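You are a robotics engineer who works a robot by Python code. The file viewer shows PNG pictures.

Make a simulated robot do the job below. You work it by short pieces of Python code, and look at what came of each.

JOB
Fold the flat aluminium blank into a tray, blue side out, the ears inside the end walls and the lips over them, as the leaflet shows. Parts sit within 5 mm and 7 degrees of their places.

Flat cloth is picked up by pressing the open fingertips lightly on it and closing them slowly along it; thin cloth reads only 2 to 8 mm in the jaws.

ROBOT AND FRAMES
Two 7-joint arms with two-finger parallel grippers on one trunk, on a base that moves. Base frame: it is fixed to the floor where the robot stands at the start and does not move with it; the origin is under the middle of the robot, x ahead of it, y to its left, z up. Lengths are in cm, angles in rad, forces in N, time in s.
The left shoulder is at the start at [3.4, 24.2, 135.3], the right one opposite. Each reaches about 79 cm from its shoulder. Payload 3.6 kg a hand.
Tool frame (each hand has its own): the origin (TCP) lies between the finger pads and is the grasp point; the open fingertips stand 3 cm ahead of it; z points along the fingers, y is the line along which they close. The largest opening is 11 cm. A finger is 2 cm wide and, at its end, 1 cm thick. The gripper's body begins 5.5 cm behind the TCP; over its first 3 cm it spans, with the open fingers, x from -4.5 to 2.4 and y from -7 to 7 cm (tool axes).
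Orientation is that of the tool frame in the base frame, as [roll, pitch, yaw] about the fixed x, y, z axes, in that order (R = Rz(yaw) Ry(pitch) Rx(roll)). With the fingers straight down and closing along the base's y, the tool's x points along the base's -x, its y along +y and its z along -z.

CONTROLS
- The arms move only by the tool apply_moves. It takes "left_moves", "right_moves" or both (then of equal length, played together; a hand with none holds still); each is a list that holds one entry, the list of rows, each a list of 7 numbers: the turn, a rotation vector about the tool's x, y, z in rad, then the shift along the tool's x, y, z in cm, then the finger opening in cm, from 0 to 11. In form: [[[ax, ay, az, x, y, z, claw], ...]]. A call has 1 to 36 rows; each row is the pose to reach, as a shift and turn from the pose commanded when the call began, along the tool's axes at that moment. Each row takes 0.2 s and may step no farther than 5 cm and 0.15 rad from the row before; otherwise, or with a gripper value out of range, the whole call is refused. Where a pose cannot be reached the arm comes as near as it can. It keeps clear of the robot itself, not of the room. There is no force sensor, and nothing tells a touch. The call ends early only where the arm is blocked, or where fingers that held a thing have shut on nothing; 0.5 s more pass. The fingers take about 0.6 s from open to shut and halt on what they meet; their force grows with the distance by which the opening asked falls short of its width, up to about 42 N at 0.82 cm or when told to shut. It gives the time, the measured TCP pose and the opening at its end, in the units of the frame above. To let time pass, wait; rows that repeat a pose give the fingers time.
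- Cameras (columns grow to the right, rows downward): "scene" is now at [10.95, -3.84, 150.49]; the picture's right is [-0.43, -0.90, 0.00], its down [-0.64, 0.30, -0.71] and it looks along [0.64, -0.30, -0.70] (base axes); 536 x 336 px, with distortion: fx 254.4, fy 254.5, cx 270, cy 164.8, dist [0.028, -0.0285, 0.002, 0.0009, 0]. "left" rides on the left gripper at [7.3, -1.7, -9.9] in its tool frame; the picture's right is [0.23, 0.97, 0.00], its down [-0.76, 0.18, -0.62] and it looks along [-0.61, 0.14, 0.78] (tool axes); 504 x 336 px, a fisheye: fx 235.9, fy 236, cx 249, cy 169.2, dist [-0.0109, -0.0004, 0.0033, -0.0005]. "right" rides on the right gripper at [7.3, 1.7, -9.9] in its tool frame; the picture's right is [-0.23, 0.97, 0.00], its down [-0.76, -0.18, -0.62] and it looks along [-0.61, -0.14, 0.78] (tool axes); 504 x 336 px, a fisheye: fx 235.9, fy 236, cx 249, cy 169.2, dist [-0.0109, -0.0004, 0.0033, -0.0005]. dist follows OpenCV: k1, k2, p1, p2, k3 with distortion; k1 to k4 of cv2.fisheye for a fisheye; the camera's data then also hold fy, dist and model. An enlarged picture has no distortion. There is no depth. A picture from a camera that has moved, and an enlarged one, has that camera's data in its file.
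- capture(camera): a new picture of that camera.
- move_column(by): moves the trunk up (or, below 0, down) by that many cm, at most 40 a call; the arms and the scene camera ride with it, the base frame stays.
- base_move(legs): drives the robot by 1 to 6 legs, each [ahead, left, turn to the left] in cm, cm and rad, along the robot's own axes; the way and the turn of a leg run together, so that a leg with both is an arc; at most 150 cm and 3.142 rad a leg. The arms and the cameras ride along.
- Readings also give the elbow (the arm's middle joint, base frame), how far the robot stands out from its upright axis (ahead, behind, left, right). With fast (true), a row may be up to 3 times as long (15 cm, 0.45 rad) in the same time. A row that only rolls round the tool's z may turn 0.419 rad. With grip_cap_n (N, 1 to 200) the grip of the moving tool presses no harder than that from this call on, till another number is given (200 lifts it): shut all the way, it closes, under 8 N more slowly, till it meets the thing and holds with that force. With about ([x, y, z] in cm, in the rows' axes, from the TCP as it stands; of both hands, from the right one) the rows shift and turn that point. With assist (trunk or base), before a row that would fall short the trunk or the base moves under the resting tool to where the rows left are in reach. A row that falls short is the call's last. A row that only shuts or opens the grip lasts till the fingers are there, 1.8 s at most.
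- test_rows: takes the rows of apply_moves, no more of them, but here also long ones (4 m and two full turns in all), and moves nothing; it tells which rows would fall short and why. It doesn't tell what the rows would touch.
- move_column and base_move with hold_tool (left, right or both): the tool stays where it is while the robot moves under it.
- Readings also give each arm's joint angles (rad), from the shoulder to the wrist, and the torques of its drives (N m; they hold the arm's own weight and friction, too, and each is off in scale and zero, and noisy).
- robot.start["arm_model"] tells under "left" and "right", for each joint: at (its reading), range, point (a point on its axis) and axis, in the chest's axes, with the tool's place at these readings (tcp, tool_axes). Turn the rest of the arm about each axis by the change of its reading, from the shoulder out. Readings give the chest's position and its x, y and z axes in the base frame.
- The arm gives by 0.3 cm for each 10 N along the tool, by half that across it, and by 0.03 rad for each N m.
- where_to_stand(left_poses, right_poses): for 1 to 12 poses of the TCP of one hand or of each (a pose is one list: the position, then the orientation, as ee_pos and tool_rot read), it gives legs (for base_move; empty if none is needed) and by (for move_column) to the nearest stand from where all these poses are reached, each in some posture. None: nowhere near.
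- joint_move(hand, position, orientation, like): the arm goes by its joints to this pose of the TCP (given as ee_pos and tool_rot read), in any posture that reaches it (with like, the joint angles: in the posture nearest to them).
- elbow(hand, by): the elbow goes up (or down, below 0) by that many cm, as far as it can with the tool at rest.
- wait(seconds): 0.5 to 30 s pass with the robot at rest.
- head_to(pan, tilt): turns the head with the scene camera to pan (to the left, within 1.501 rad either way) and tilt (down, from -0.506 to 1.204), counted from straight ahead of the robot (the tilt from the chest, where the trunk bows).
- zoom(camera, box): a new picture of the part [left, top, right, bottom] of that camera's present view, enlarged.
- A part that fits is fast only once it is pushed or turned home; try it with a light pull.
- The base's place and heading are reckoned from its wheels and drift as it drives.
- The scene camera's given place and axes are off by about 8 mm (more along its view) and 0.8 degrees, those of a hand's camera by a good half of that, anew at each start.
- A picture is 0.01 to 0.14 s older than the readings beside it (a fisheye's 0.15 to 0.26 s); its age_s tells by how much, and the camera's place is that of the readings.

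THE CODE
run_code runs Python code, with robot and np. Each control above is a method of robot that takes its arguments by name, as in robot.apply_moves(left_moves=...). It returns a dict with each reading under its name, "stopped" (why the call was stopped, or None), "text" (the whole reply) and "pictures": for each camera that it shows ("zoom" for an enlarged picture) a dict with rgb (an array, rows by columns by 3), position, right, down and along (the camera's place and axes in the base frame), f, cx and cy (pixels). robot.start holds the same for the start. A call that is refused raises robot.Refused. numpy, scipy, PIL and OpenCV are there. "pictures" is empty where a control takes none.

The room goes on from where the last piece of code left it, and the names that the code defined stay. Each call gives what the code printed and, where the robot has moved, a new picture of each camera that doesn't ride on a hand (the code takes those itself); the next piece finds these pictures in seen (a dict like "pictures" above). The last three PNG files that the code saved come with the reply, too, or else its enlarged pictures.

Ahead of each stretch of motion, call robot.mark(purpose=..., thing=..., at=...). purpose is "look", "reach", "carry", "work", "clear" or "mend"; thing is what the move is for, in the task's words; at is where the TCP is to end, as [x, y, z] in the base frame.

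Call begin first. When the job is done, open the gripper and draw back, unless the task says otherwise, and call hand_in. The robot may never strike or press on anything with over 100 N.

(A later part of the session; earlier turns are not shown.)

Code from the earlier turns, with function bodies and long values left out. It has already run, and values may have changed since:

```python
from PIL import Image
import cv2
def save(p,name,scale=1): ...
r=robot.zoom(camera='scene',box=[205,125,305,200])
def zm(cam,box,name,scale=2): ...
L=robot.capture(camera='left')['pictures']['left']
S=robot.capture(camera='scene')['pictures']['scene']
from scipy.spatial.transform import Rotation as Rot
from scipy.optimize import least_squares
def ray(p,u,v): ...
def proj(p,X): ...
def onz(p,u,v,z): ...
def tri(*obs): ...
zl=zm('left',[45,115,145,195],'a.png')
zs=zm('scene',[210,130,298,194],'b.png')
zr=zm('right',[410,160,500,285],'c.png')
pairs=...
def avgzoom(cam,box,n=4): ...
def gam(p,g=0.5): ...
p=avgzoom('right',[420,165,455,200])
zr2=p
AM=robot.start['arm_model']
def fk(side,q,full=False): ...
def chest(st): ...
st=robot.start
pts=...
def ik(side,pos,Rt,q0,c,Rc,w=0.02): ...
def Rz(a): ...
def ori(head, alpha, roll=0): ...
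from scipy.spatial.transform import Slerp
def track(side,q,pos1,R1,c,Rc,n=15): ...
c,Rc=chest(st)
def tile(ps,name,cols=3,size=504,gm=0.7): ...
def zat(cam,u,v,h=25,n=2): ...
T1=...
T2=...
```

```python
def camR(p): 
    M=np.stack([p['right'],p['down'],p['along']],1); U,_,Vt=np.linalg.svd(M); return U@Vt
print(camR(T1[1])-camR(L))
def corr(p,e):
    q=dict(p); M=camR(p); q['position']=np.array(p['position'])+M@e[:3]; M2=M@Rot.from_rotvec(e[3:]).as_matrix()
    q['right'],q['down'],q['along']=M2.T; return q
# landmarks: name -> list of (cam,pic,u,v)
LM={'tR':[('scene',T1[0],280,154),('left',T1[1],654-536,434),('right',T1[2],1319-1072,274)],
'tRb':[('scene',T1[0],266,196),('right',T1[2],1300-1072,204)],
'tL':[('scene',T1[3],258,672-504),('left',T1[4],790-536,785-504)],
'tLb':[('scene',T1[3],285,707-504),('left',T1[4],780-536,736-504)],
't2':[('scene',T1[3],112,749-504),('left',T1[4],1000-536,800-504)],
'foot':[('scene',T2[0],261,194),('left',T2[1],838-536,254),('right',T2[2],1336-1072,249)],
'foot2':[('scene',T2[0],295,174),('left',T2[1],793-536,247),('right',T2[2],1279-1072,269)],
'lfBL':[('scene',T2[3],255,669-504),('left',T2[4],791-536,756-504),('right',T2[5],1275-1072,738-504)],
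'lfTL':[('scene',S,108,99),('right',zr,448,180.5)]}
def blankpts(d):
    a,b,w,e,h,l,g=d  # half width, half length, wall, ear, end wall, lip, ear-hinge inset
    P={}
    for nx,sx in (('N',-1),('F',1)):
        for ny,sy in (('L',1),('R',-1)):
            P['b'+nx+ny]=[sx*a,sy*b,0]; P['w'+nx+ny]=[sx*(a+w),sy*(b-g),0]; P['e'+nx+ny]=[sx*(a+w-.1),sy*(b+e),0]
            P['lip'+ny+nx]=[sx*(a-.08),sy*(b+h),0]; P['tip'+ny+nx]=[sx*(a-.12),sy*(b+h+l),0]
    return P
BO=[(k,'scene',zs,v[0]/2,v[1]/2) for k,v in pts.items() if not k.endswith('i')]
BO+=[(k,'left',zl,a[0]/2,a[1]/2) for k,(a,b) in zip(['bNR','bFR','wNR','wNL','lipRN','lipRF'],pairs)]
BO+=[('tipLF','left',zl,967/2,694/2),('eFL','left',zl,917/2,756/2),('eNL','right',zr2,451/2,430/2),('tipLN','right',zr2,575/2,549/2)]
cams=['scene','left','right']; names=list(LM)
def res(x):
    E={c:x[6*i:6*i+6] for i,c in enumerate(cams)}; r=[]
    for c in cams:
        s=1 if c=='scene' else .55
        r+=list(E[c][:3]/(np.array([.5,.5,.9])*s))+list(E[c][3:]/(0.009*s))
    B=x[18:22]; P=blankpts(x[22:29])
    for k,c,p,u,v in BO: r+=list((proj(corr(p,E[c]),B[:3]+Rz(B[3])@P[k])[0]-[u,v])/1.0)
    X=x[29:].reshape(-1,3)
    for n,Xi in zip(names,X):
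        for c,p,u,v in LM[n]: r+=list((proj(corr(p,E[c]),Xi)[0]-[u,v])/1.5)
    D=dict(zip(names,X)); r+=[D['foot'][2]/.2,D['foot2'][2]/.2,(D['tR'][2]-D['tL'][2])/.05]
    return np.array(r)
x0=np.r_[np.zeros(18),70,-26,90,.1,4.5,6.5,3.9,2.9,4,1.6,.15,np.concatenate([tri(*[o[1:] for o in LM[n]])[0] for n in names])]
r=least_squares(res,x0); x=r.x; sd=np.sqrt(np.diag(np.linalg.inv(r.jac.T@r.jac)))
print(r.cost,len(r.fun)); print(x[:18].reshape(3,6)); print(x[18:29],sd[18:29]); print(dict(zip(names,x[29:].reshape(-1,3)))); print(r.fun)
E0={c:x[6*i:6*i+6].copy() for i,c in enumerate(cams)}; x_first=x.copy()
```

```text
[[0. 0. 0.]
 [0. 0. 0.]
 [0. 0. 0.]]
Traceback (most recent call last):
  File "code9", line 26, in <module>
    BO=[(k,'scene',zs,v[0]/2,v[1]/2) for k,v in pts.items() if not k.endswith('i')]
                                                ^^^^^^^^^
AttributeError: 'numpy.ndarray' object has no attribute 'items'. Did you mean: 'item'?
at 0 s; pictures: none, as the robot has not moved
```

```python
spts={'bNR':(777,329),'bFR':(637,177),'bFL':(301,310),'bNL':(426,481),'wNR':(838,403),'wNL':(490,559),'wFL':(257,242),'wFR':(579,118),
'lipRN':(875,286),'lipRF':(737,141),'lipLN':(309,529),'lipLF':(191,355),'tipRN':(913,267),'tipRF':(774,126),'tipLN':(259,549),'tipLF':(146,374),
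'eNL':(399,595),'eNR':(912,365),'eFR':(653,92),'eFL':(177,277)}
BO=[(k,'scene',zs,v[0]/2,v[1]/2) for k,v in spts.items()]
BO+=[(k,'left',zl,a[0]/2,a[1]/2) for k,(a,b) in zip(['bNR','bFR','wNR','wNL','lipRN','lipRF'],pairs)]
BO+=[('tipLF','left',zl,967/2,694/2),('eFL','left',zl,917/2,756/2),('eNL','right',zr2,451/2,430/2),('tipLN','right',zr2,575/2,549/2)]
cams=['scene','left','right']; names=list(LM)
def res(x):
    E={c:x[6*i:6*i+6] for i,c in enumerate(cams)}; r=[]
    for c in cams:
        s=1 if c=='scene' else .55
        r+=list(E[c][:3]/(np.array([.5,.5,.9])*s))+list(E[c][3:]/(0.009*s))
    B=x[18:22]; P=blankpts(x[22:29])
    for k,c,p,u,v in BO: r+=list((proj(corr(p,E[c]),B[:3]+Rz(B[3])@P[k])[0]-[u,v])/1.0)
    X=x[29:].reshape(-1,3)
    for n,Xi in zip(names,X):
        for c,p,u,v in LM[n]: r+=list((proj(corr(p,E[c]),Xi)[0]-[u,v])/1.5)
    D=dict(zip(names,X)); r+=[D['foot'][2]/.2,D['foot2'][2]/.2,(D['tR'][2]-D['tL'][2])/.05]
    return np.array(r)
x0=np.r_[np.zeros(18),70,-26,90,.1,4.5,6.5,3.9,2.9,4,1.6,.15,np.concatenate([tri(*[o[1:] for o in LM[n]])[0] for n in names])]
r=least_squares(res,x0); x=r.x; sd=np.sqrt(np.diag(np.linalg.inv(r.jac.T@r.jac)))
print(r.cost,len(r.fun)); print(x[:18].reshape(3,6)); print(x[18:29],sd[18:29]); print(dict(zip(names,x[29:].reshape(-1,3)))); print(r.fun.round(1))
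E0={c:x[6*i:6*i+6].copy() for i,c in enumerate(cams)}; x_first=x.copy()
```

```text
17.58249764478349 125
[[ 0.45  -0.712  0.17  -0.     0.009 -0.004]
 [ 0.068 -0.205 -0.39   0.006  0.004  0.008]
 [ 0.211  0.076  0.265  0.     0.003  0.001]]
[ 71.127 -27.7    89.34    0.107   4.536   6.624   3.895   2.867   4.033
   1.641   0.179] [0.324 0.276 0.285 0.004 0.035 0.048 0.038 0.046 0.046 0.043 0.041]
{'tR': array([ 54.723, -59.79 ,  85.935]), 'tRb': array([ 54.737, -59.795,  82.633]), 'tL': array([47.177, 10.004, 85.934]), 'tLb': array([47.018,  9.907, 82.877]), 't2': array([46.227, 14.893, 86.532]), 'foot': array([ 57.663, -52.339,   0.049]), 'foot2': array([ 58.055, -56.091,  -0.098]), 'lfBL': array([74.371,  5.054, 86.837]), 'lfTL': array([ 88.941,   8.646, 112.873])}
[ 0.9 -1.4  0.2 -0.   1.  -0.4  0.2 -0.7 -0.8  1.3  0.7  1.6  0.8  0.3
  0.5  0.1  0.7  0.3  0.2  0.1  0.9  0.2 -0.3  0.3 -0.4 -0.4 -0.2 -0.4
 -0.4 -0.6 -0.4  0.1  0.4  0.5  0.2 -0.5 -0.6 -0.1 -0.3 -0.4 -0.1  0.3
  0.6  0.2  0.3  0.1  0.3 -0.4 -0.5  0.3  0.   0.   0.3  0.6 -0.   0.6
 -0.6 -1.  -0.4 -0.2  1.9  0.3 -0.3  0.4 -1.  -0.  -0.3 -0.9  0.7  0.
  0.  -1.1 -0.6 -0.   0.2 -0.1 -0.2  0.2  0.6  0.2  0.6  0.2  0.1  0.1
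 -0.  -0.1  0.  -0.1 -0.6  0.2 -0.4 -0.  -0.   0.  -0.   0.   1.5 -0.5
  1.2  0.2  0.1  0.6  0.1  0.  -0.2  0.4 -0.2 -0.3 -0.7  0.2  0.4 -0.5
 -0.6  0.7 -0.7  0.4 -0.1 -0.5 -0.   0.1 -0.   0.1  0.2 -0.5  0. ]
at 0 s; pictures: none, as the robot has not moved
```

```python
def pose(st,s): return np.array(st[s+'_ee_pos']),Rot.from_euler('xyz',st[s+'_tool_rot']).as_matrix()
def boxedges(lo,hi):
    C=np.array([[x,y,z] for x in (lo[0],hi[0]) for y in (lo[1],hi[1]) for z in (lo[2],hi[2])],float)
    return [(C[i],C[j]) for i in range(8) for j in range(i) if bin(i^j).count('1')==1]
def draw(p,segs,name,scale=2,g=0.75,col=(255,0,0)):
    im=cv2.resize(gam(p,g)['rgb'],None,fx=scale,fy=scale,interpolation=cv2.INTER_CUBIC)
    for a,b in segs:
        X=np.linspace(a,b,8)
        if ((X-p['position'])@p['along']).min()<0.5: continue
        uv=((proj(p,X)+.5)*scale-.5)
        cv2.polylines(im,[(uv*16).astype(np.int32)],False,col,1,cv2.LINE_AA,4)
    Image.fromarray(im).save(name)
def handsegs(pos,Rt,w,body=True):
    E=boxedges([-1,w/2,-5.5],[1,w/2+1,3])+boxedges([-1,-w/2-1,-5.5],[1,-w/2,3])
    if body: E+=boxedges([-4.5,-7,-8.5],[2.4,7,-5.5])
    return [(pos+Rt@a,pos+Rt@b) for a,b in E]
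hs=handsegs(*pose(robot.start,'left'),11)
p=avgzoom('scene',[10,100,200,250],2); draw(corr(p,E0['scene']),hs,'a.png',3)
pa=avgzoom('left',[60,90,180,210],2); draw(corr(pa,E0['left']),hs,'b.png')
pb=avgzoom('left',[310,130,420,240],2); draw(corr(pb,E0['left']),hs,'c.png')
```

```text
at 0 s; pictures: a.png, b.png, c.png
```

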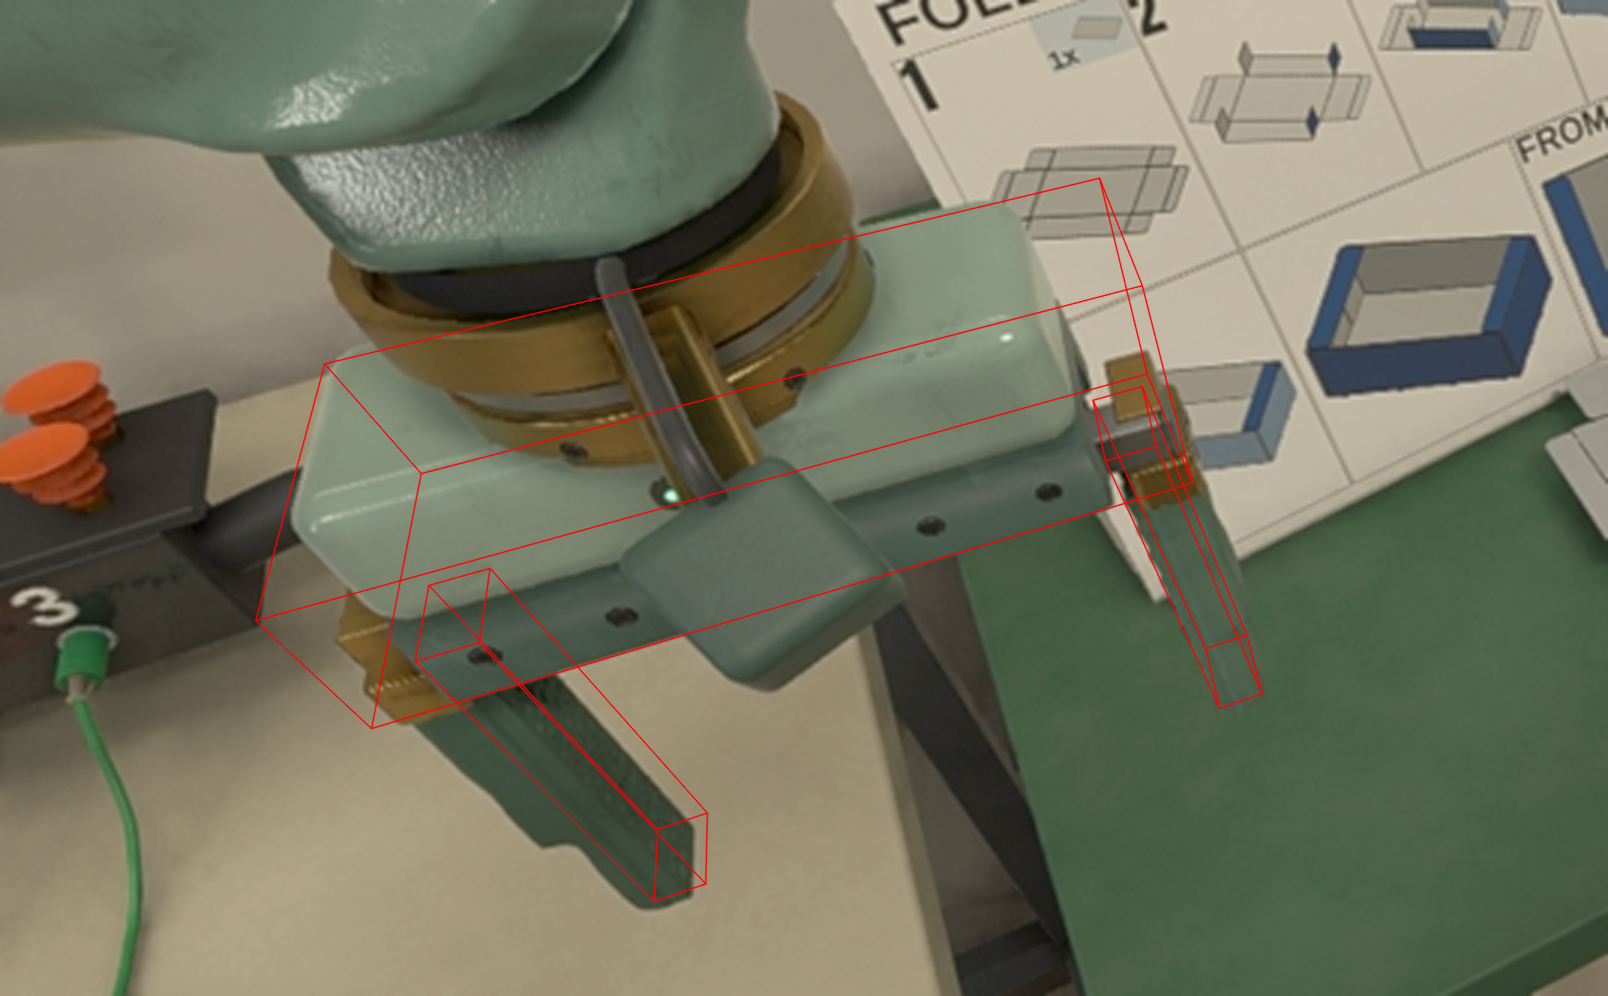

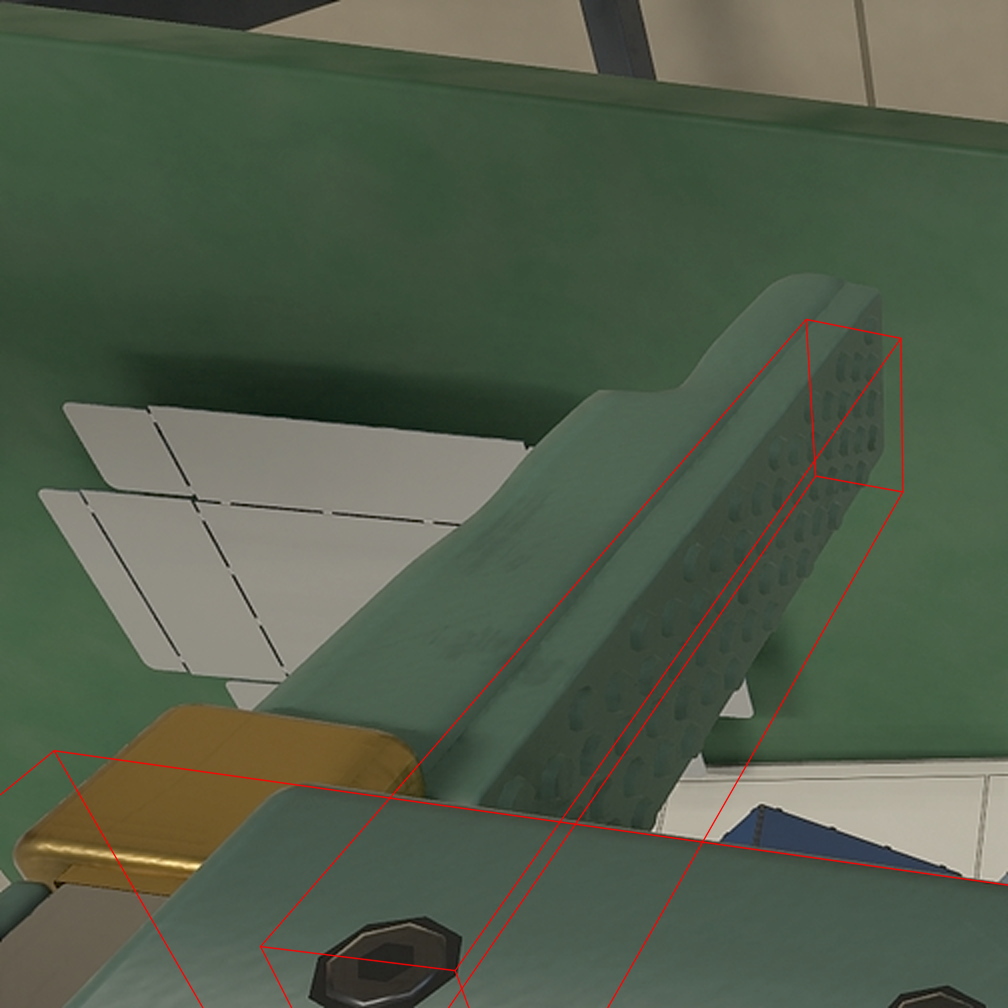

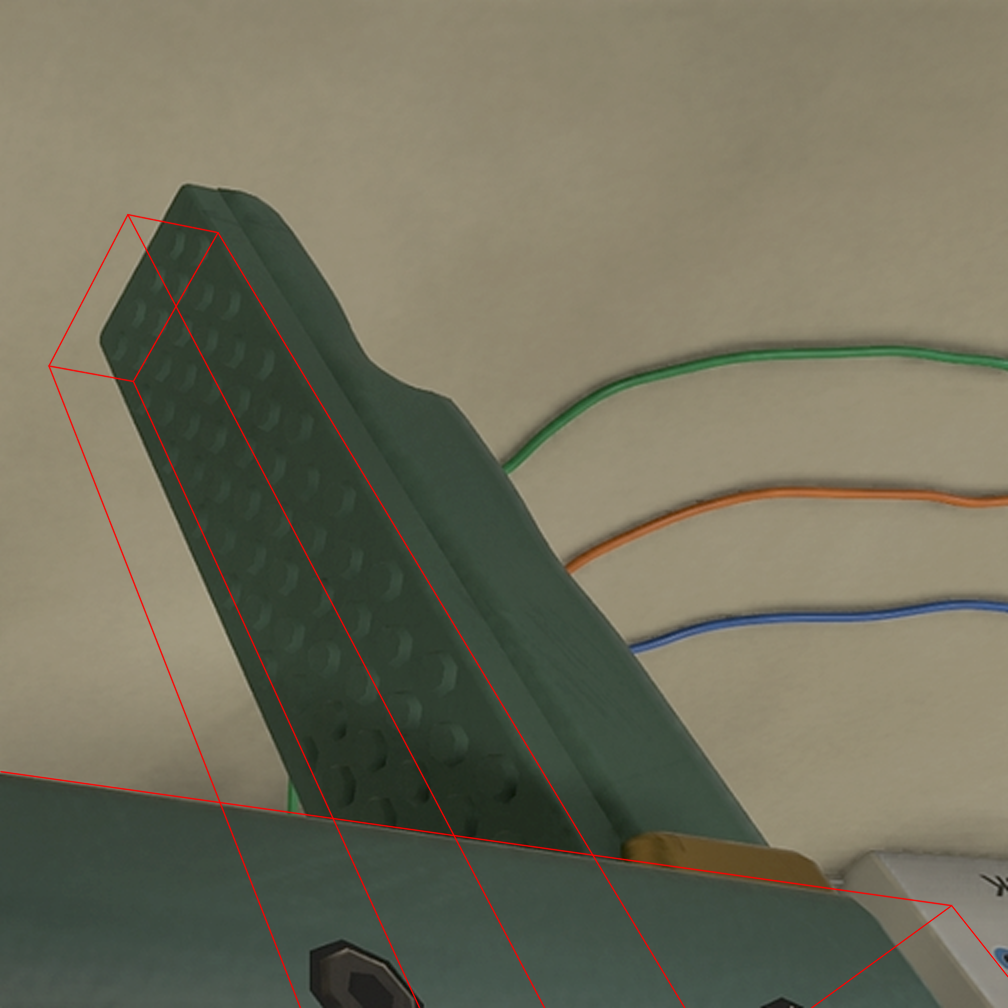

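```python
psg=p
hs=handsegs(*pose(robot.start,'right'),11)
pc=avgzoom('right',[70,125,185,240],2); draw(pc,[],'b.png')
pd=avgzoom('right',[320,85,430,195],2); draw(pd,[],'c.png')
P_,R_=pose(robot.start,'right')
for pp,y in ((pc,-5.5),(pd,5.5)): print(2*proj(pp,[P_+R_@[1,y,3],P_+R_@[-1,y,3]]))
P_,R_=pose(robot.start,'left')
for pp,y in ((pa,-5.5),(pb,5.5)): print(2*proj(pp,[P_+R_@[1,y,3],P_+R_@[-1,y,3]]))
```

```text
[[889.475 222.783]
 [967.155 367.837]]
[[117.117 345.594]
 [114.565 523.896]]
[[899.174 297.116]
 [900.844 457.392]]
[[155.365 183.33 ]
 [ 71.259 339.851]]
at 0 s; pictures: b.png, c.png
```

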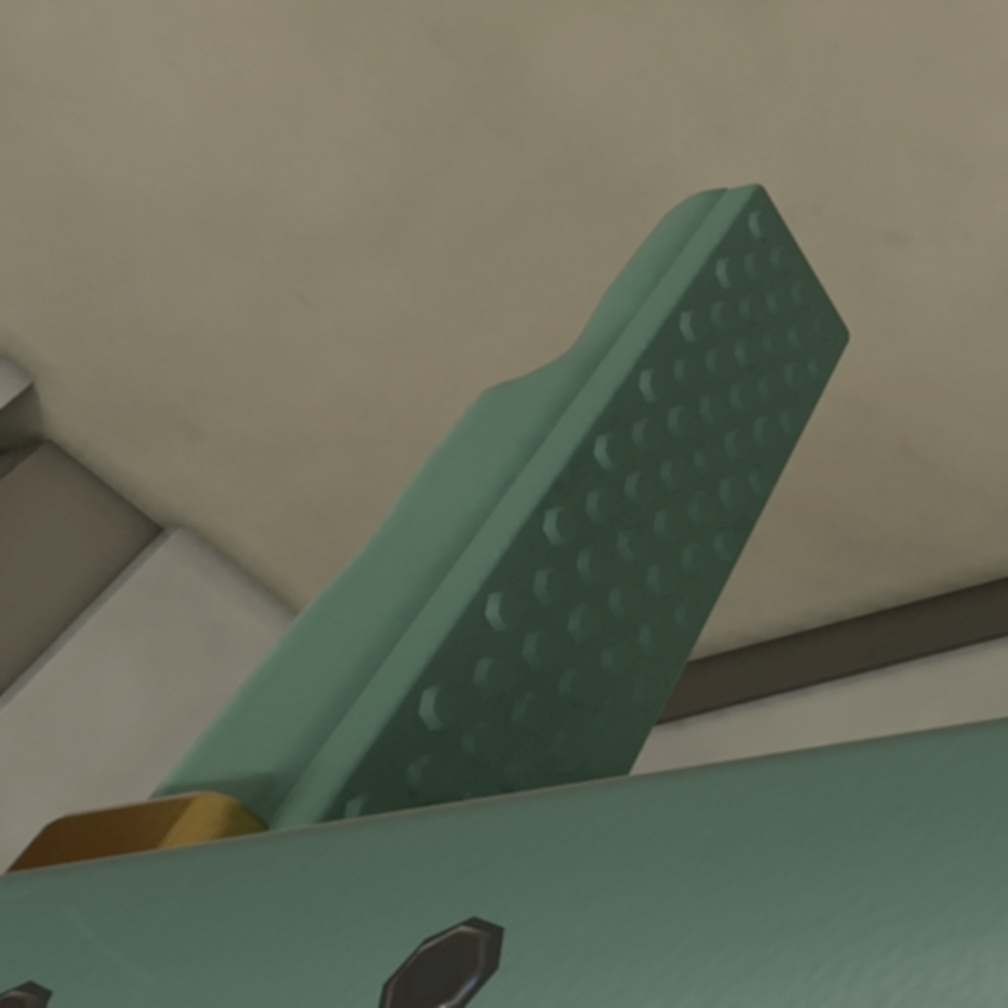

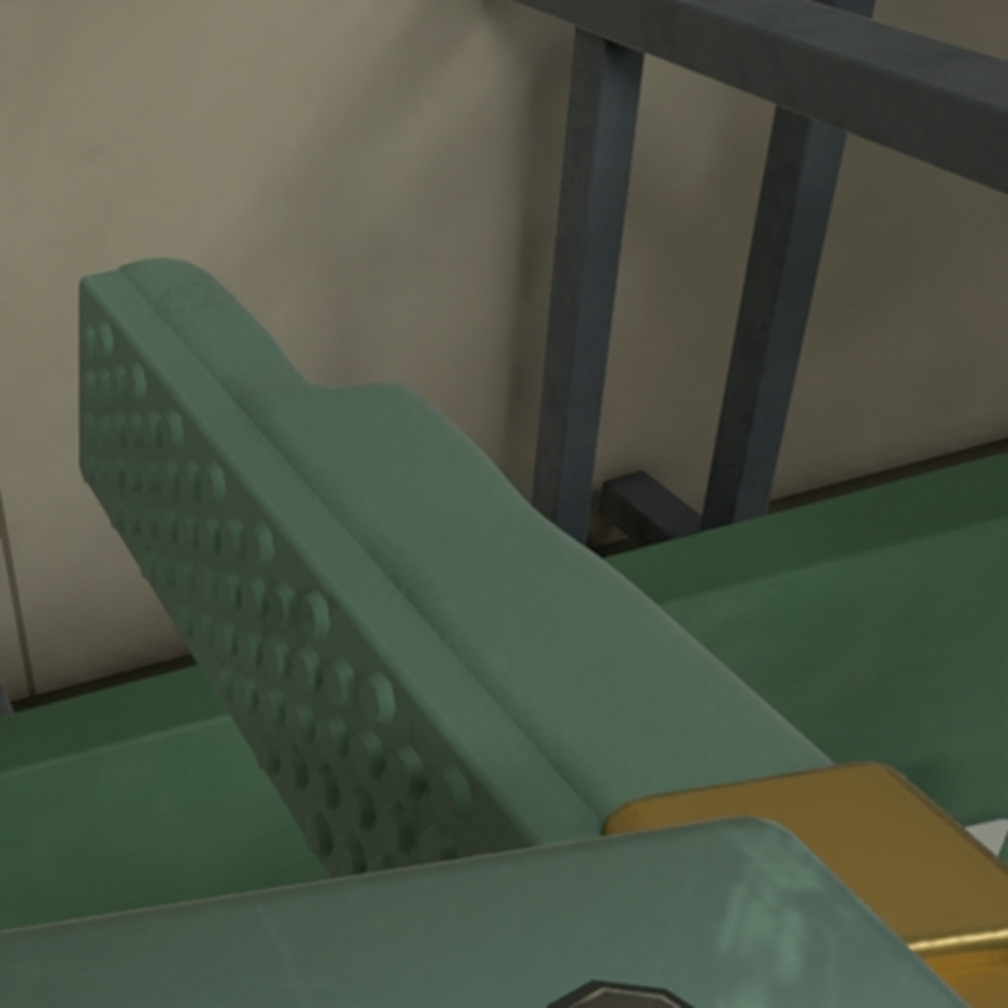

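```python
PL0=pose(robot.start,'left'); PR0=pose(robot.start,'right')
FO=[('left',pa,PL0,1,-1,(882,286),(478,805)),('left',pa,PL0,-1,-1,(884,457),(655,828)),('left',pb,PL0,1,1,(183,181),(590,855)),('left',pb,PL0,-1,1,(98,340),(304,815)),
('right',pc,PR0,1,-1,(762,181),(322,820)),('right',pc,PR0,-1,-1,(852,337),(629,774)),('right',pd,PR0,1,1,(80,277),(535,843)),('right',pd,PR0,-1,1,(78,468),(331,876))]
def fingerres(E,dy):
    r=[]
    for c,p,(P,Rt),sx,sy,uv,uv2 in FO:
        q=corr(p,E[c]); a,b=proj(q,[P+Rt@[sx,sy*(5.5+dy),3],P+Rt@[sx,sy*(5.5+dy),-3]])
        r+=list((a-(np.array(uv)-.5)/2)/2.); d=(b-a)/np.linalg.norm(b-a); w=(np.array(uv2)-.5)/2-a; r.append((d[0]*w[1]-d[1]*w[0])/2.5)
    return r
def res2(x):
    E={c:x[6*i:6*i+6] for i,c in enumerate(cams)}
    return np.r_[res(x[:-1]),fingerres(E,x[-1]),(x[-1]-.03)/.04]
r=least_squares(res2,np.r_[x_first,0]); x=r.x; sd=np.sqrt(np.diag(np.linalg.inv(r.jac.T@r.jac)))
print(r.cost,len(r.fun)); print(x[:18].reshape(3,6),sd[:18].reshape(3,6)); print(x[18:29],sd[18:29],x[-1]); print(dict(zip(names,x[29:-1].reshape(-1,3)))); print(r.fun[-25:].round(1))
E0={c:x[6*i:6*i+6].copy() for i,c in enumerate(cams)}; x2=x.copy(); cov2=np.linalg.inv(r.jac.T@r.jac)
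draw(corr(psg,E0['scene']),handsegs(*PL0,11),'a.png',3)
# finger outline in tool frame, on the plane x=+1
q=corr(pd,E0['right'])
for uv in [(120,268),(165,258),(205,270),(260,325),(312,384),(395,384),(540,510),(830,765),(640,800),(880,765),(1000,870)]:
    o,d=ray(q,uv[0]/2,uv[1]/2); o=PR0[1].T@(o-PR0[0]); d=PR0[1].T@d; print(uv,o+d*(0.9-o[0])/d[0])
c,Rc=chest(robot.start)
rng=np.random.default_rng(0); rg=np.array(AM['right']['range'])
for i in range(14):
    q,e=ik('right',np.array([48,-8,93.]),ori(90,45),rng.uniform(rg[:,0],rg[:,1])*.7,c+[0,0,-12],Rc)
    if e<.1: print(q,c+[0,0,-12]+Rc@fk('right',q,True)[2][3])
```

```text
28.349950015315414 150
[[ 0.12  -0.811  1.143  0.001  0.007 -0.004]
 [-0.139  0.041  0.4    0.004  0.005  0.007]
 [ 0.78   0.304  0.996 -0.002  0.003  0.001]] [[0.143 0.136 0.135 0.002 0.002 0.002]
 [0.031 0.038 0.088 0.002 0.002 0.001]
 [0.033 0.038 0.085 0.002 0.002 0.001]]
[ 71.709 -27.472  89.175   0.107   4.513   6.581   3.877   2.848   4.006
   1.633   0.18 ] [0.128 0.149 0.121 0.002 0.024 0.037 0.032 0.044 0.042 0.042 0.041] 0.08274512620842549
{'tR': array([ 55.467, -59.421,  85.705]), 'tRb': array([ 55.493, -59.428,  82.408]), 'tL': array([47.898,  9.982, 85.705]), 'tLb': array([47.733,  9.883, 82.695]), 't2': array([46.935, 14.84 , 86.329]), 'foot': array([ 58.59 , -52.045,   0.056]), 'foot2': array([ 58.984, -55.785,  -0.094]), 'lfBL': array([74.918,  5.083, 86.7  ]), 'lfTL': array([ 89.327,   8.644, 112.64 ])}
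[-0.2  1.  -0.1  0.2 -0.2  0.1  0.2 -0.5 -0.3 -0.4  0.   0.3 -0.1 -0.3
 -0.9  0.7  0.2  1.1 -0.4 -0.6  0.3  0.2  1.1 -0.4  1.3]
(120, 268) [0.9   5.998 3.162]
(165, 258) [0.9   6.39  3.164]
(205, 270) [0.9   6.586 2.742]
(260, 325) [0.9   6.583 1.522]
(312, 384) [0.9   6.538 0.431]
(395, 384) [0.9   7.012 0.19 ]
(540, 510) [ 0.9    7.037 -1.657]
(830, 765) [ 0.9    7.057 -4.13 ]
(640, 800) [ 0.9    6.2   -4.158]
(880, 765) [ 0.9    7.239 -4.181]
(1000, 870) [ 0.9    7.231 -4.892]
[ 1.593  0.587 -2.103  1.509  2.694 -0.65   1.96 ] [ 30.73  -39.332 121.235]
[ 0.587  0.234 -0.369  1.508 -2.639  1.937 -1.684] [ 21.631 -30.355  98.508]
[ 0.857  0.558 -0.951  1.508  1.947 -1.372  2.574] [ 24.758 -38.656 105.474]
[ 0.862  0.561 -0.959  1.509 -1.963  1.365 -1.342] [ 24.806 -38.727 105.59 ]
[ 0.817  0.532 -0.881  1.508 -2.038  1.43  -1.367] [ 24.364 -38.031 104.53 ]
[ 1.031  0.633 -1.234  1.509 -1.717  1.157 -1.287] [ 26.32  -40.387 109.345]
[ 1.298  0.662 -1.643  1.509 -1.345  0.893 -1.299] [ 28.448 -41.025 114.898]
[ 1.306  0.661 -1.655  1.509 -1.334  0.886 -1.301] [ 28.507 -41.015 115.056]
[ 1.336  0.659 -1.7    1.509 -1.288  0.86  -1.311] [ 28.734 -40.96  115.666]
[ 0.855  0.557 -0.947  1.509 -1.975  1.375 -1.345] [ 24.735 -38.623 105.42 ]
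[ 0.537 -0.186  0.127  1.508  1.611 -2.523  2.791] [ 20.576 -18.744  97.581]
at 0 s; pictures: a.png
```

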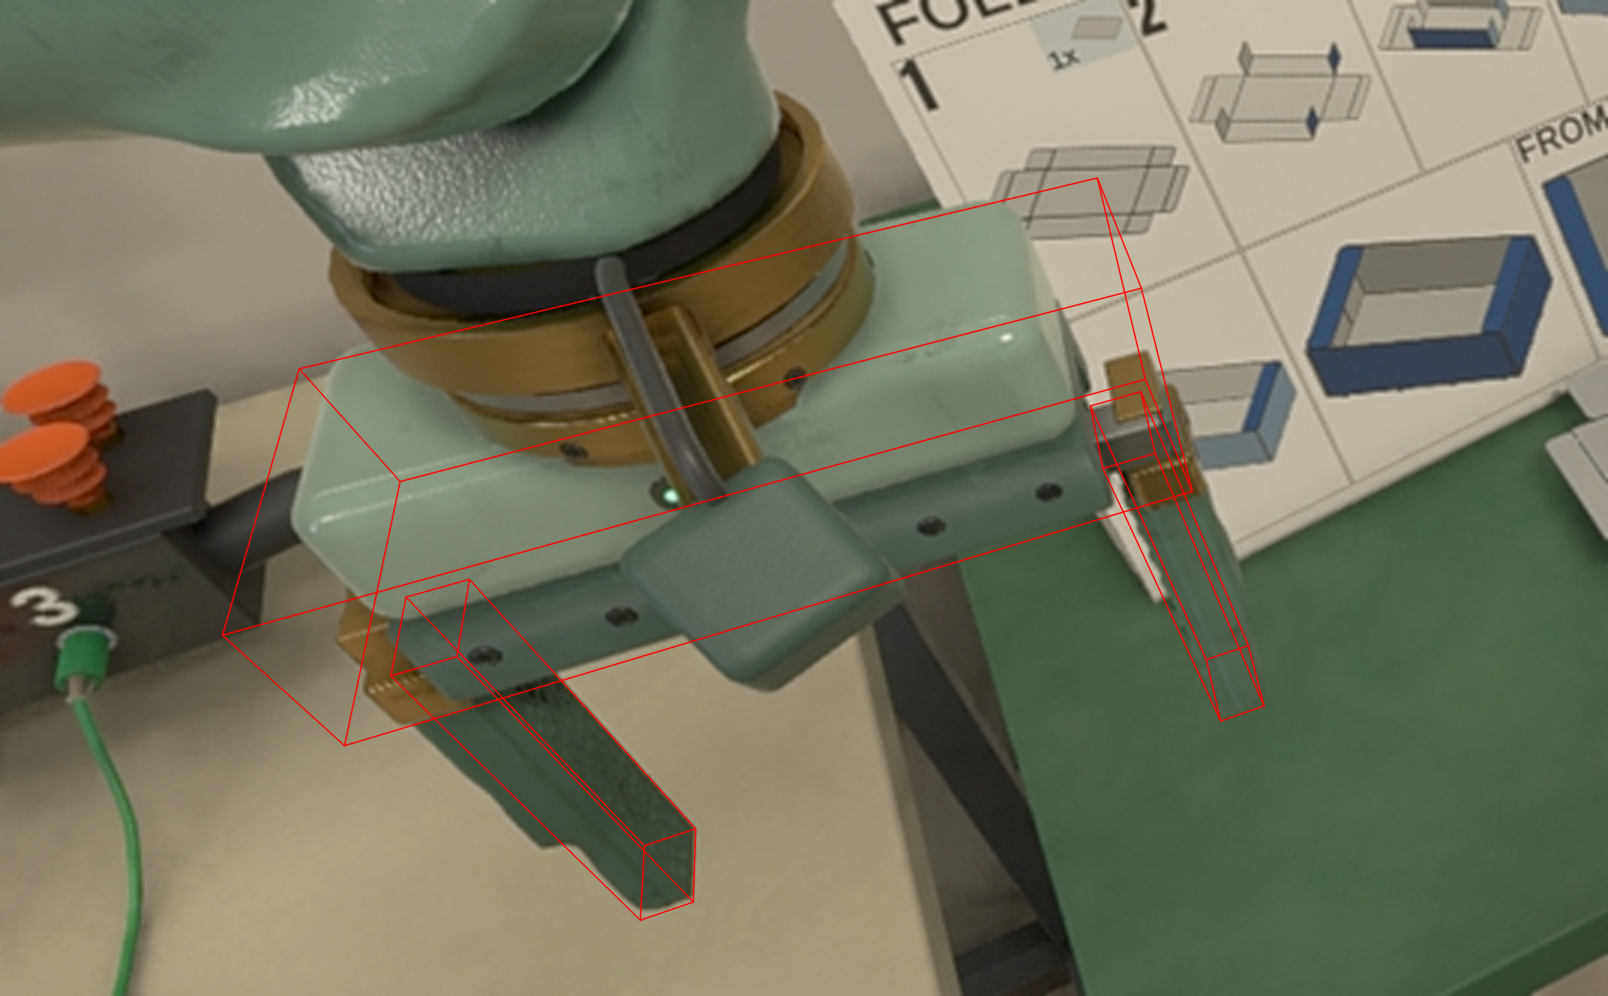

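```python
p=avgzoom('left',[72,138,100,165],6); save(gam(p,0.55),'a.png',2)
p=avgzoom('scene',[230,148,278,180],6); save(gam(p,0.55),'b.png',2)
```

```text
at 0 s; pictures: a.png, b.png
```

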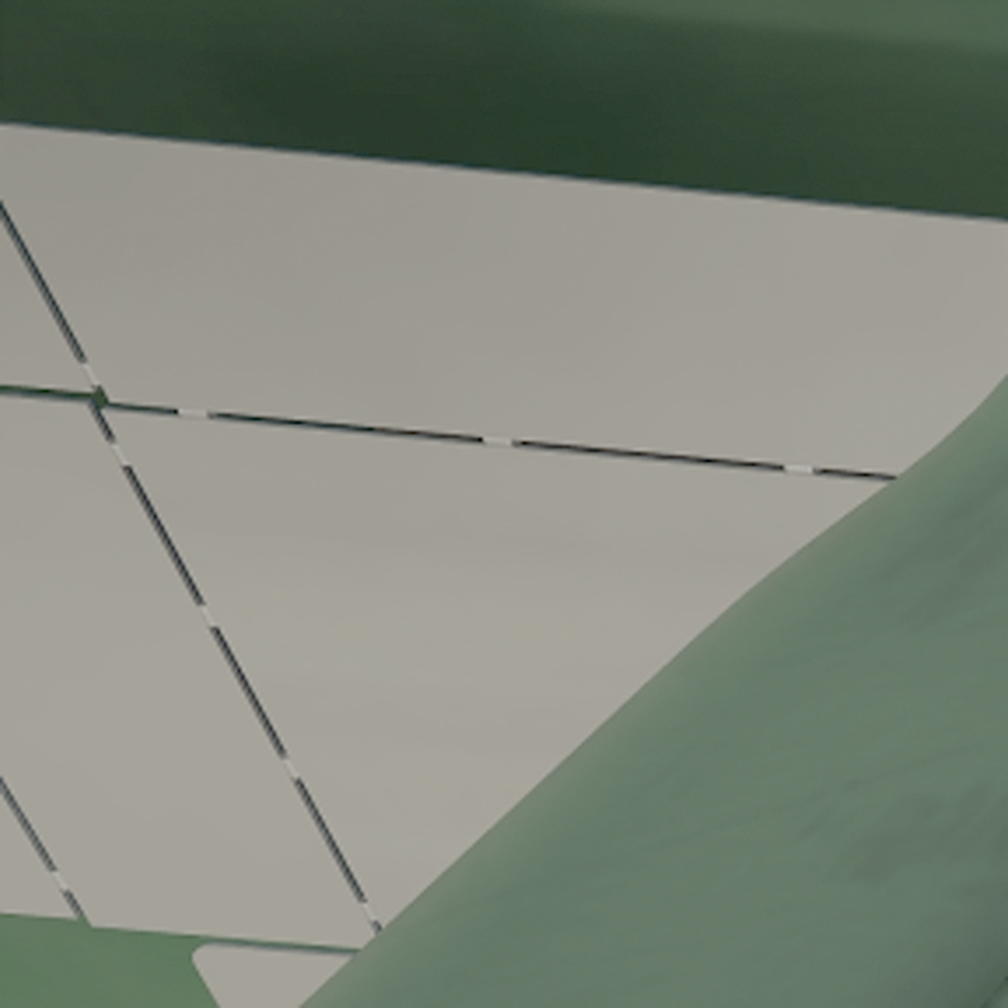

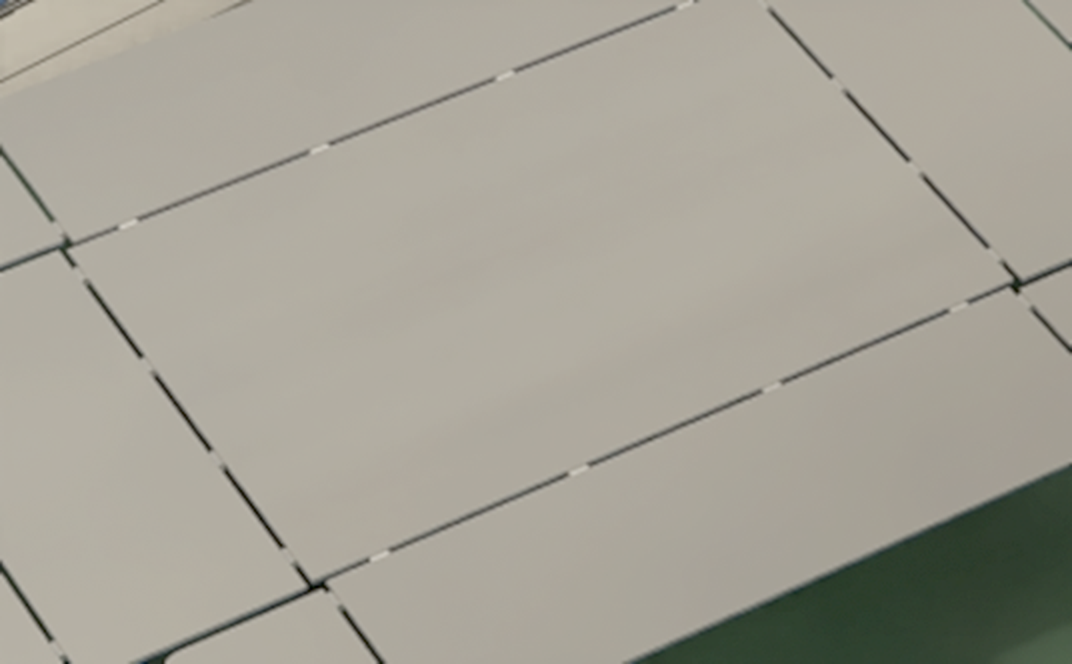

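```python
robot.mark(purpose='reach',thing='aluminium blank',at=[40.9,5.1,108.7])
st=robot.move_column(by=-12); print(st['text'])
p=avgzoom('scene',[210,105,310,170],3); save(gam(p,0.55),'a.png',2); zs1=p
pt=zat('right',500,119); save(gam(pt,0.8),'b.png',2)
R1=robot.capture(camera='right')['pictures']['right']; save(R1,'c.png',2)
```

```text
clock: 2.0
left_ee_pos: [40.8, 5.15, 108.79]
left_tool_rot: [3.141, -0.001, -3.14]
left_gripper_width: 11.02
left_joint angles: [2.129, 0.342, -1.936, 1.885, 2.365, -1.503, 1.847]
left_joint torques: [10.72, 0.57, 9.65, -2.52, -0.03, 0.22, 0.04]
left_elbow: [33.74, 32.07, 135.43]
right_ee_pos: [23.61, -65.43, 105.9]
right_tool_rot: [-3.141, 0.0, -3.141]
right_gripper_width: 11.01
right_joint angles: [1.487, 0.396, 1.407, 1.658, 0.895, 2.295, 0.284]
right_joint torques: [10.67, 3.22, -7.09, -0.71, 0.18, 0.07, 0.1]
right_elbow: [33.36, -39.09, 118.53]
trunk travel left (down, up): [-34.7, 41.6]
robot x, y, heading: [0.1, 0.12, 0.0]
stands out: [46.1, 28.5, 38.5, 72.4]
chest position: [3.87, 0.02, 123.44]
chest axes: [[0.9941, 0.0, -0.1084], [0.0, 1.0, 0.0001], [0.1084, -0.0001, 0.9941]]
head pan, tilt: [-0.443, 0.78]
at 2 s; pictures: scene, a.png, b.png, c.png
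```

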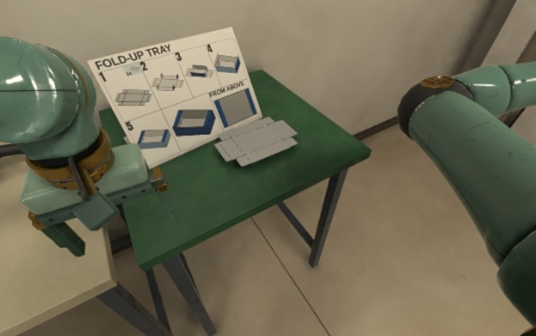

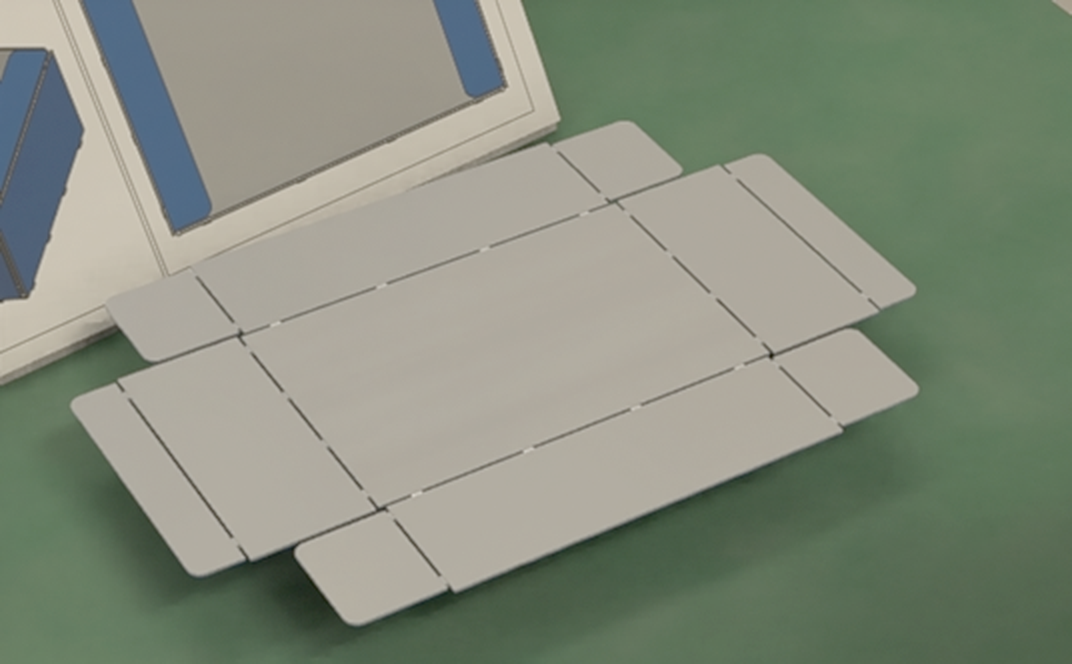

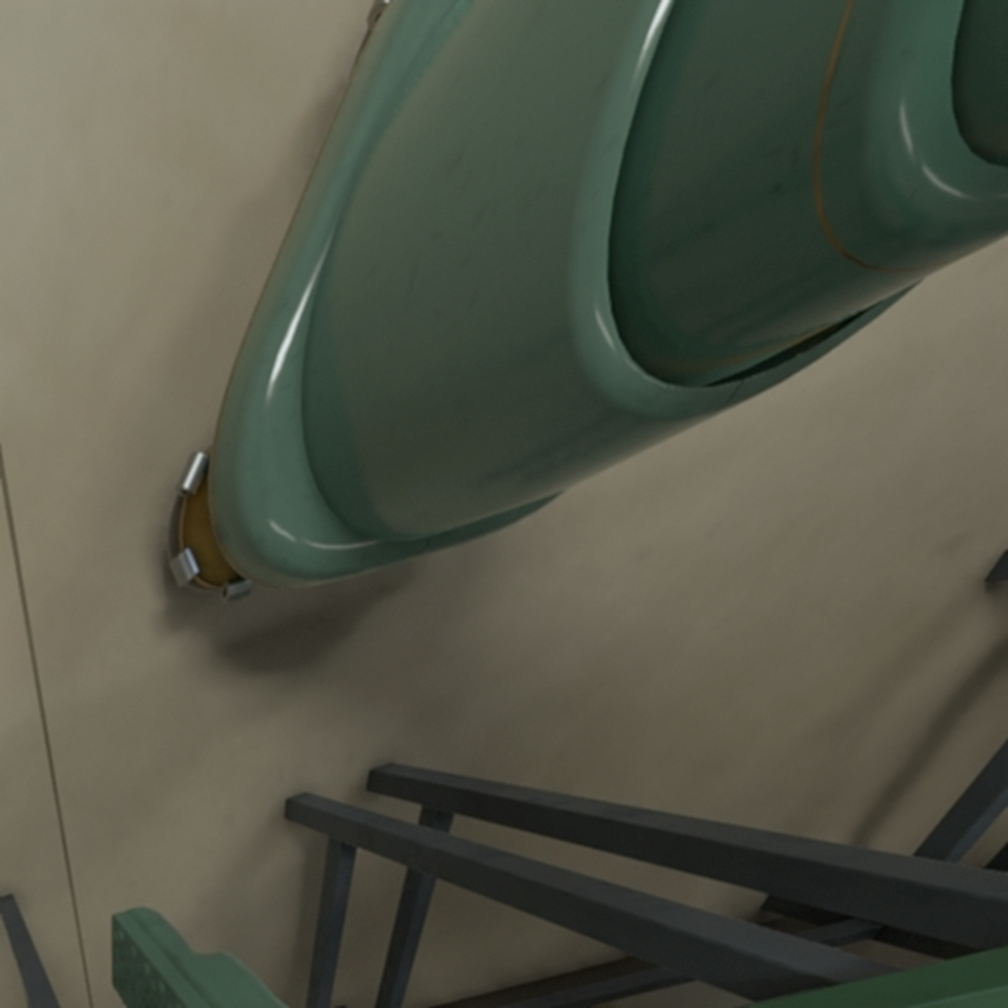

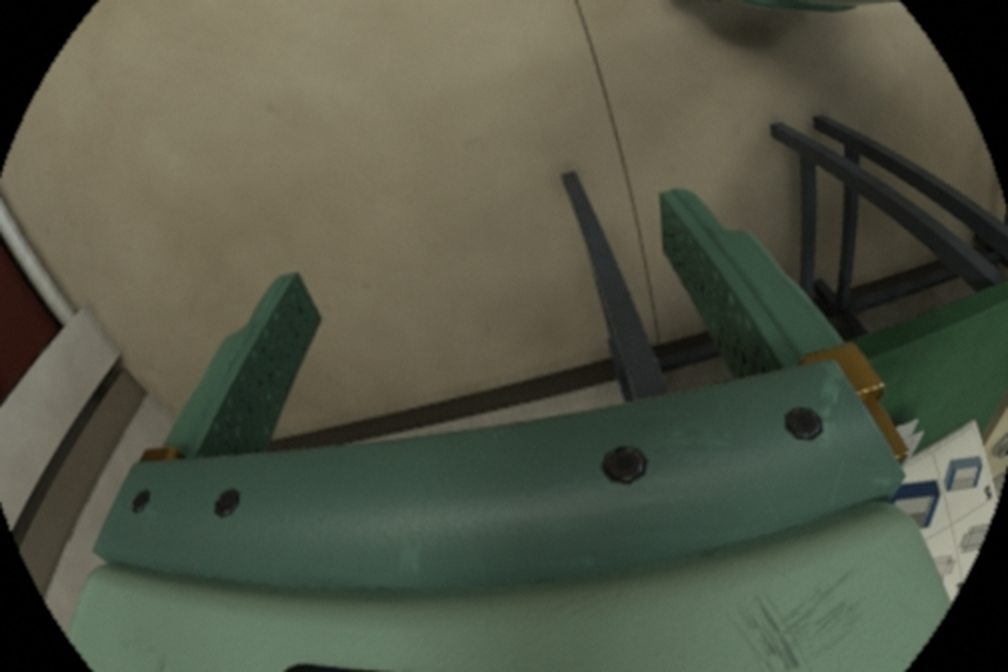

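```python
p=avgzoom('right',[432,196,468,236],4); save(gam(p,0.55),'a.png',2); zr3=p
p=avgzoom('left',[20,150,110,230],4); save(gam(p,0.55),'b.png',2); zl3=p
p=avgzoom('scene',[120,90,260,165],3); save(gam(p,0.8),'c.png',2)
for uv in [(1000,238),(920,280),(740,400),(560,492)]:
    o,d=ray(pt,uv[0]/2,uv[1]/2); print([o+d*(y-o[1])/d[1] for y in (-10,0)])
c,Rc=chest(st)
for D in (46,48,50):
  for s,sg,q0 in (('left',1,np.array([1.54,.72,-1.85,1.69,2.35,-.79,2.36])),('right',-1,np.array([1.5,.66,-1.8,1.6,-1.2,.8,-1.3]))):
    for nm,tip,hd,al in (('ear',[0,sg*11,-1],-90*sg,35),('hold',[0,-sg*3,0],-90*sg,60),('near',[-9,sg*4.5,-1],-65*sg,35),('far',[9,sg*4.5,-1],-110*sg,35),('far0',[7.5,sg*5.5,-1],-90*sg,35)):
        Rt=ori(hd,al); q,e=ik(s,np.array([D,0,89.2])+tip-3*Rt[:,2],Rt,q0,c,Rc); print(D,s,nm,q,round(e,2))
```

```text
[array([ 11.872, -10.   ,  71.977]), array([11.078,  0.   , 63.805])]
[array([ 12.229, -10.   ,  69.72 ]), array([11.5  ,  0.   , 61.128])]
[array([ 14.513, -10.   ,  63.708]), array([14.209,  0.   , 53.999])]
[array([ 16.415, -10.   ,  53.074]), array([16.464,  0.   , 41.39 ])]
46 left ear [ 1.215  0.859 -1.636  1.586  2.541 -0.808  1.875] 0.0
46 left hold [ 1.687  0.316 -2.074  1.608  1.986 -0.671  2.858] 0.0
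46 left near [ 1.603  0.714 -2.393  2.19   2.483  0.551  1.643] 0.0
46 left far [ 1.269  0.168 -1.455  0.449  2.842 -1.702  1.777] 0.0
46 left far0 [ 1.243  0.565 -1.577  1.208  2.604 -0.947  1.908] 0.0
46 right ear [ 1.224  0.86  -1.649  1.586 -1.008  0.805 -1.697] 0.0
46 right hold [ 1.629  0.346 -1.991  1.609 -1.6    0.747 -0.628] 0.0
46 right near [ 1.55   0.756 -2.326  2.191 -0.31  -0.517 -1.343] 0.0
46 right far [ 1.321  0.168 -1.696  0.447 -1.078  1.658 -2.427] 0.0
46 right far0 [ 1.256  0.566 -1.602  1.208 -1.01   0.938 -1.746] 0.0
48 left ear [ 1.219  0.812 -1.615  1.493  2.581 -0.867  1.867] 0.0
48 left hold [ 1.671  0.297 -2.054  1.515  2.083 -0.71   2.758] 0.0
48 left near [ 1.624  0.698 -2.385  2.132  2.479  0.488  1.717] 0.0
48 left far [ 1.25   0.03  -0.927  0.194  2.403 -1.873  1.792] 1.15
48 left far0 [ 1.247  0.503 -1.555  1.076  2.649 -1.026  1.889] 0.0
48 right ear [ 1.23   0.813 -1.631  1.492 -0.998  0.862 -1.739] 0.0
48 right hold [ 1.633  0.317 -1.998  1.516 -1.499  0.759 -0.743] 0.0
48 right near [ 1.579  0.735 -2.325  2.132 -0.345 -0.457 -1.298] 0.0
48 right far [ 1.323  0.048 -1.75   0.194 -1.069  1.785 -2.552] 1.16
48 right far0 [ 1.264  0.504 -1.59   1.075 -1.001  1.014 -1.816] 0.0
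50 left ear [ 1.224  0.762 -1.594  1.393  2.619 -0.93   1.859] 0.0
50 left hold [ 1.645  0.277 -2.022  1.415  2.161 -0.766  2.676] 0.0
50 left near [ 1.637  0.683 -2.371  2.069  2.469  0.424  1.792] 0.0
50 left far [ 1.254  0.025 -0.823  0.194  2.291 -1.86   1.796] 2.73
50 left far0 [ 1.253  0.429 -1.532  0.92   2.696 -1.117  1.868] 0.0
50 right ear [ 1.237  0.763 -1.616  1.392 -0.991  0.923 -1.785] 0.0
50 right hold [ 1.622  0.289 -1.986  1.417 -1.426  0.794 -0.857] 0.0
50 right near [ 1.598  0.714 -2.319  2.07  -0.389 -0.396 -1.251] 0.0
50 right far [ 1.337  0.049 -1.782  0.194 -1.023  1.757 -2.533] 2.74
50 right far0 [ 1.274  0.43  -1.582  0.92  -0.994  1.102 -1.895] 0.0
at 2 s; pictures: a.png, b.png, c.png
```

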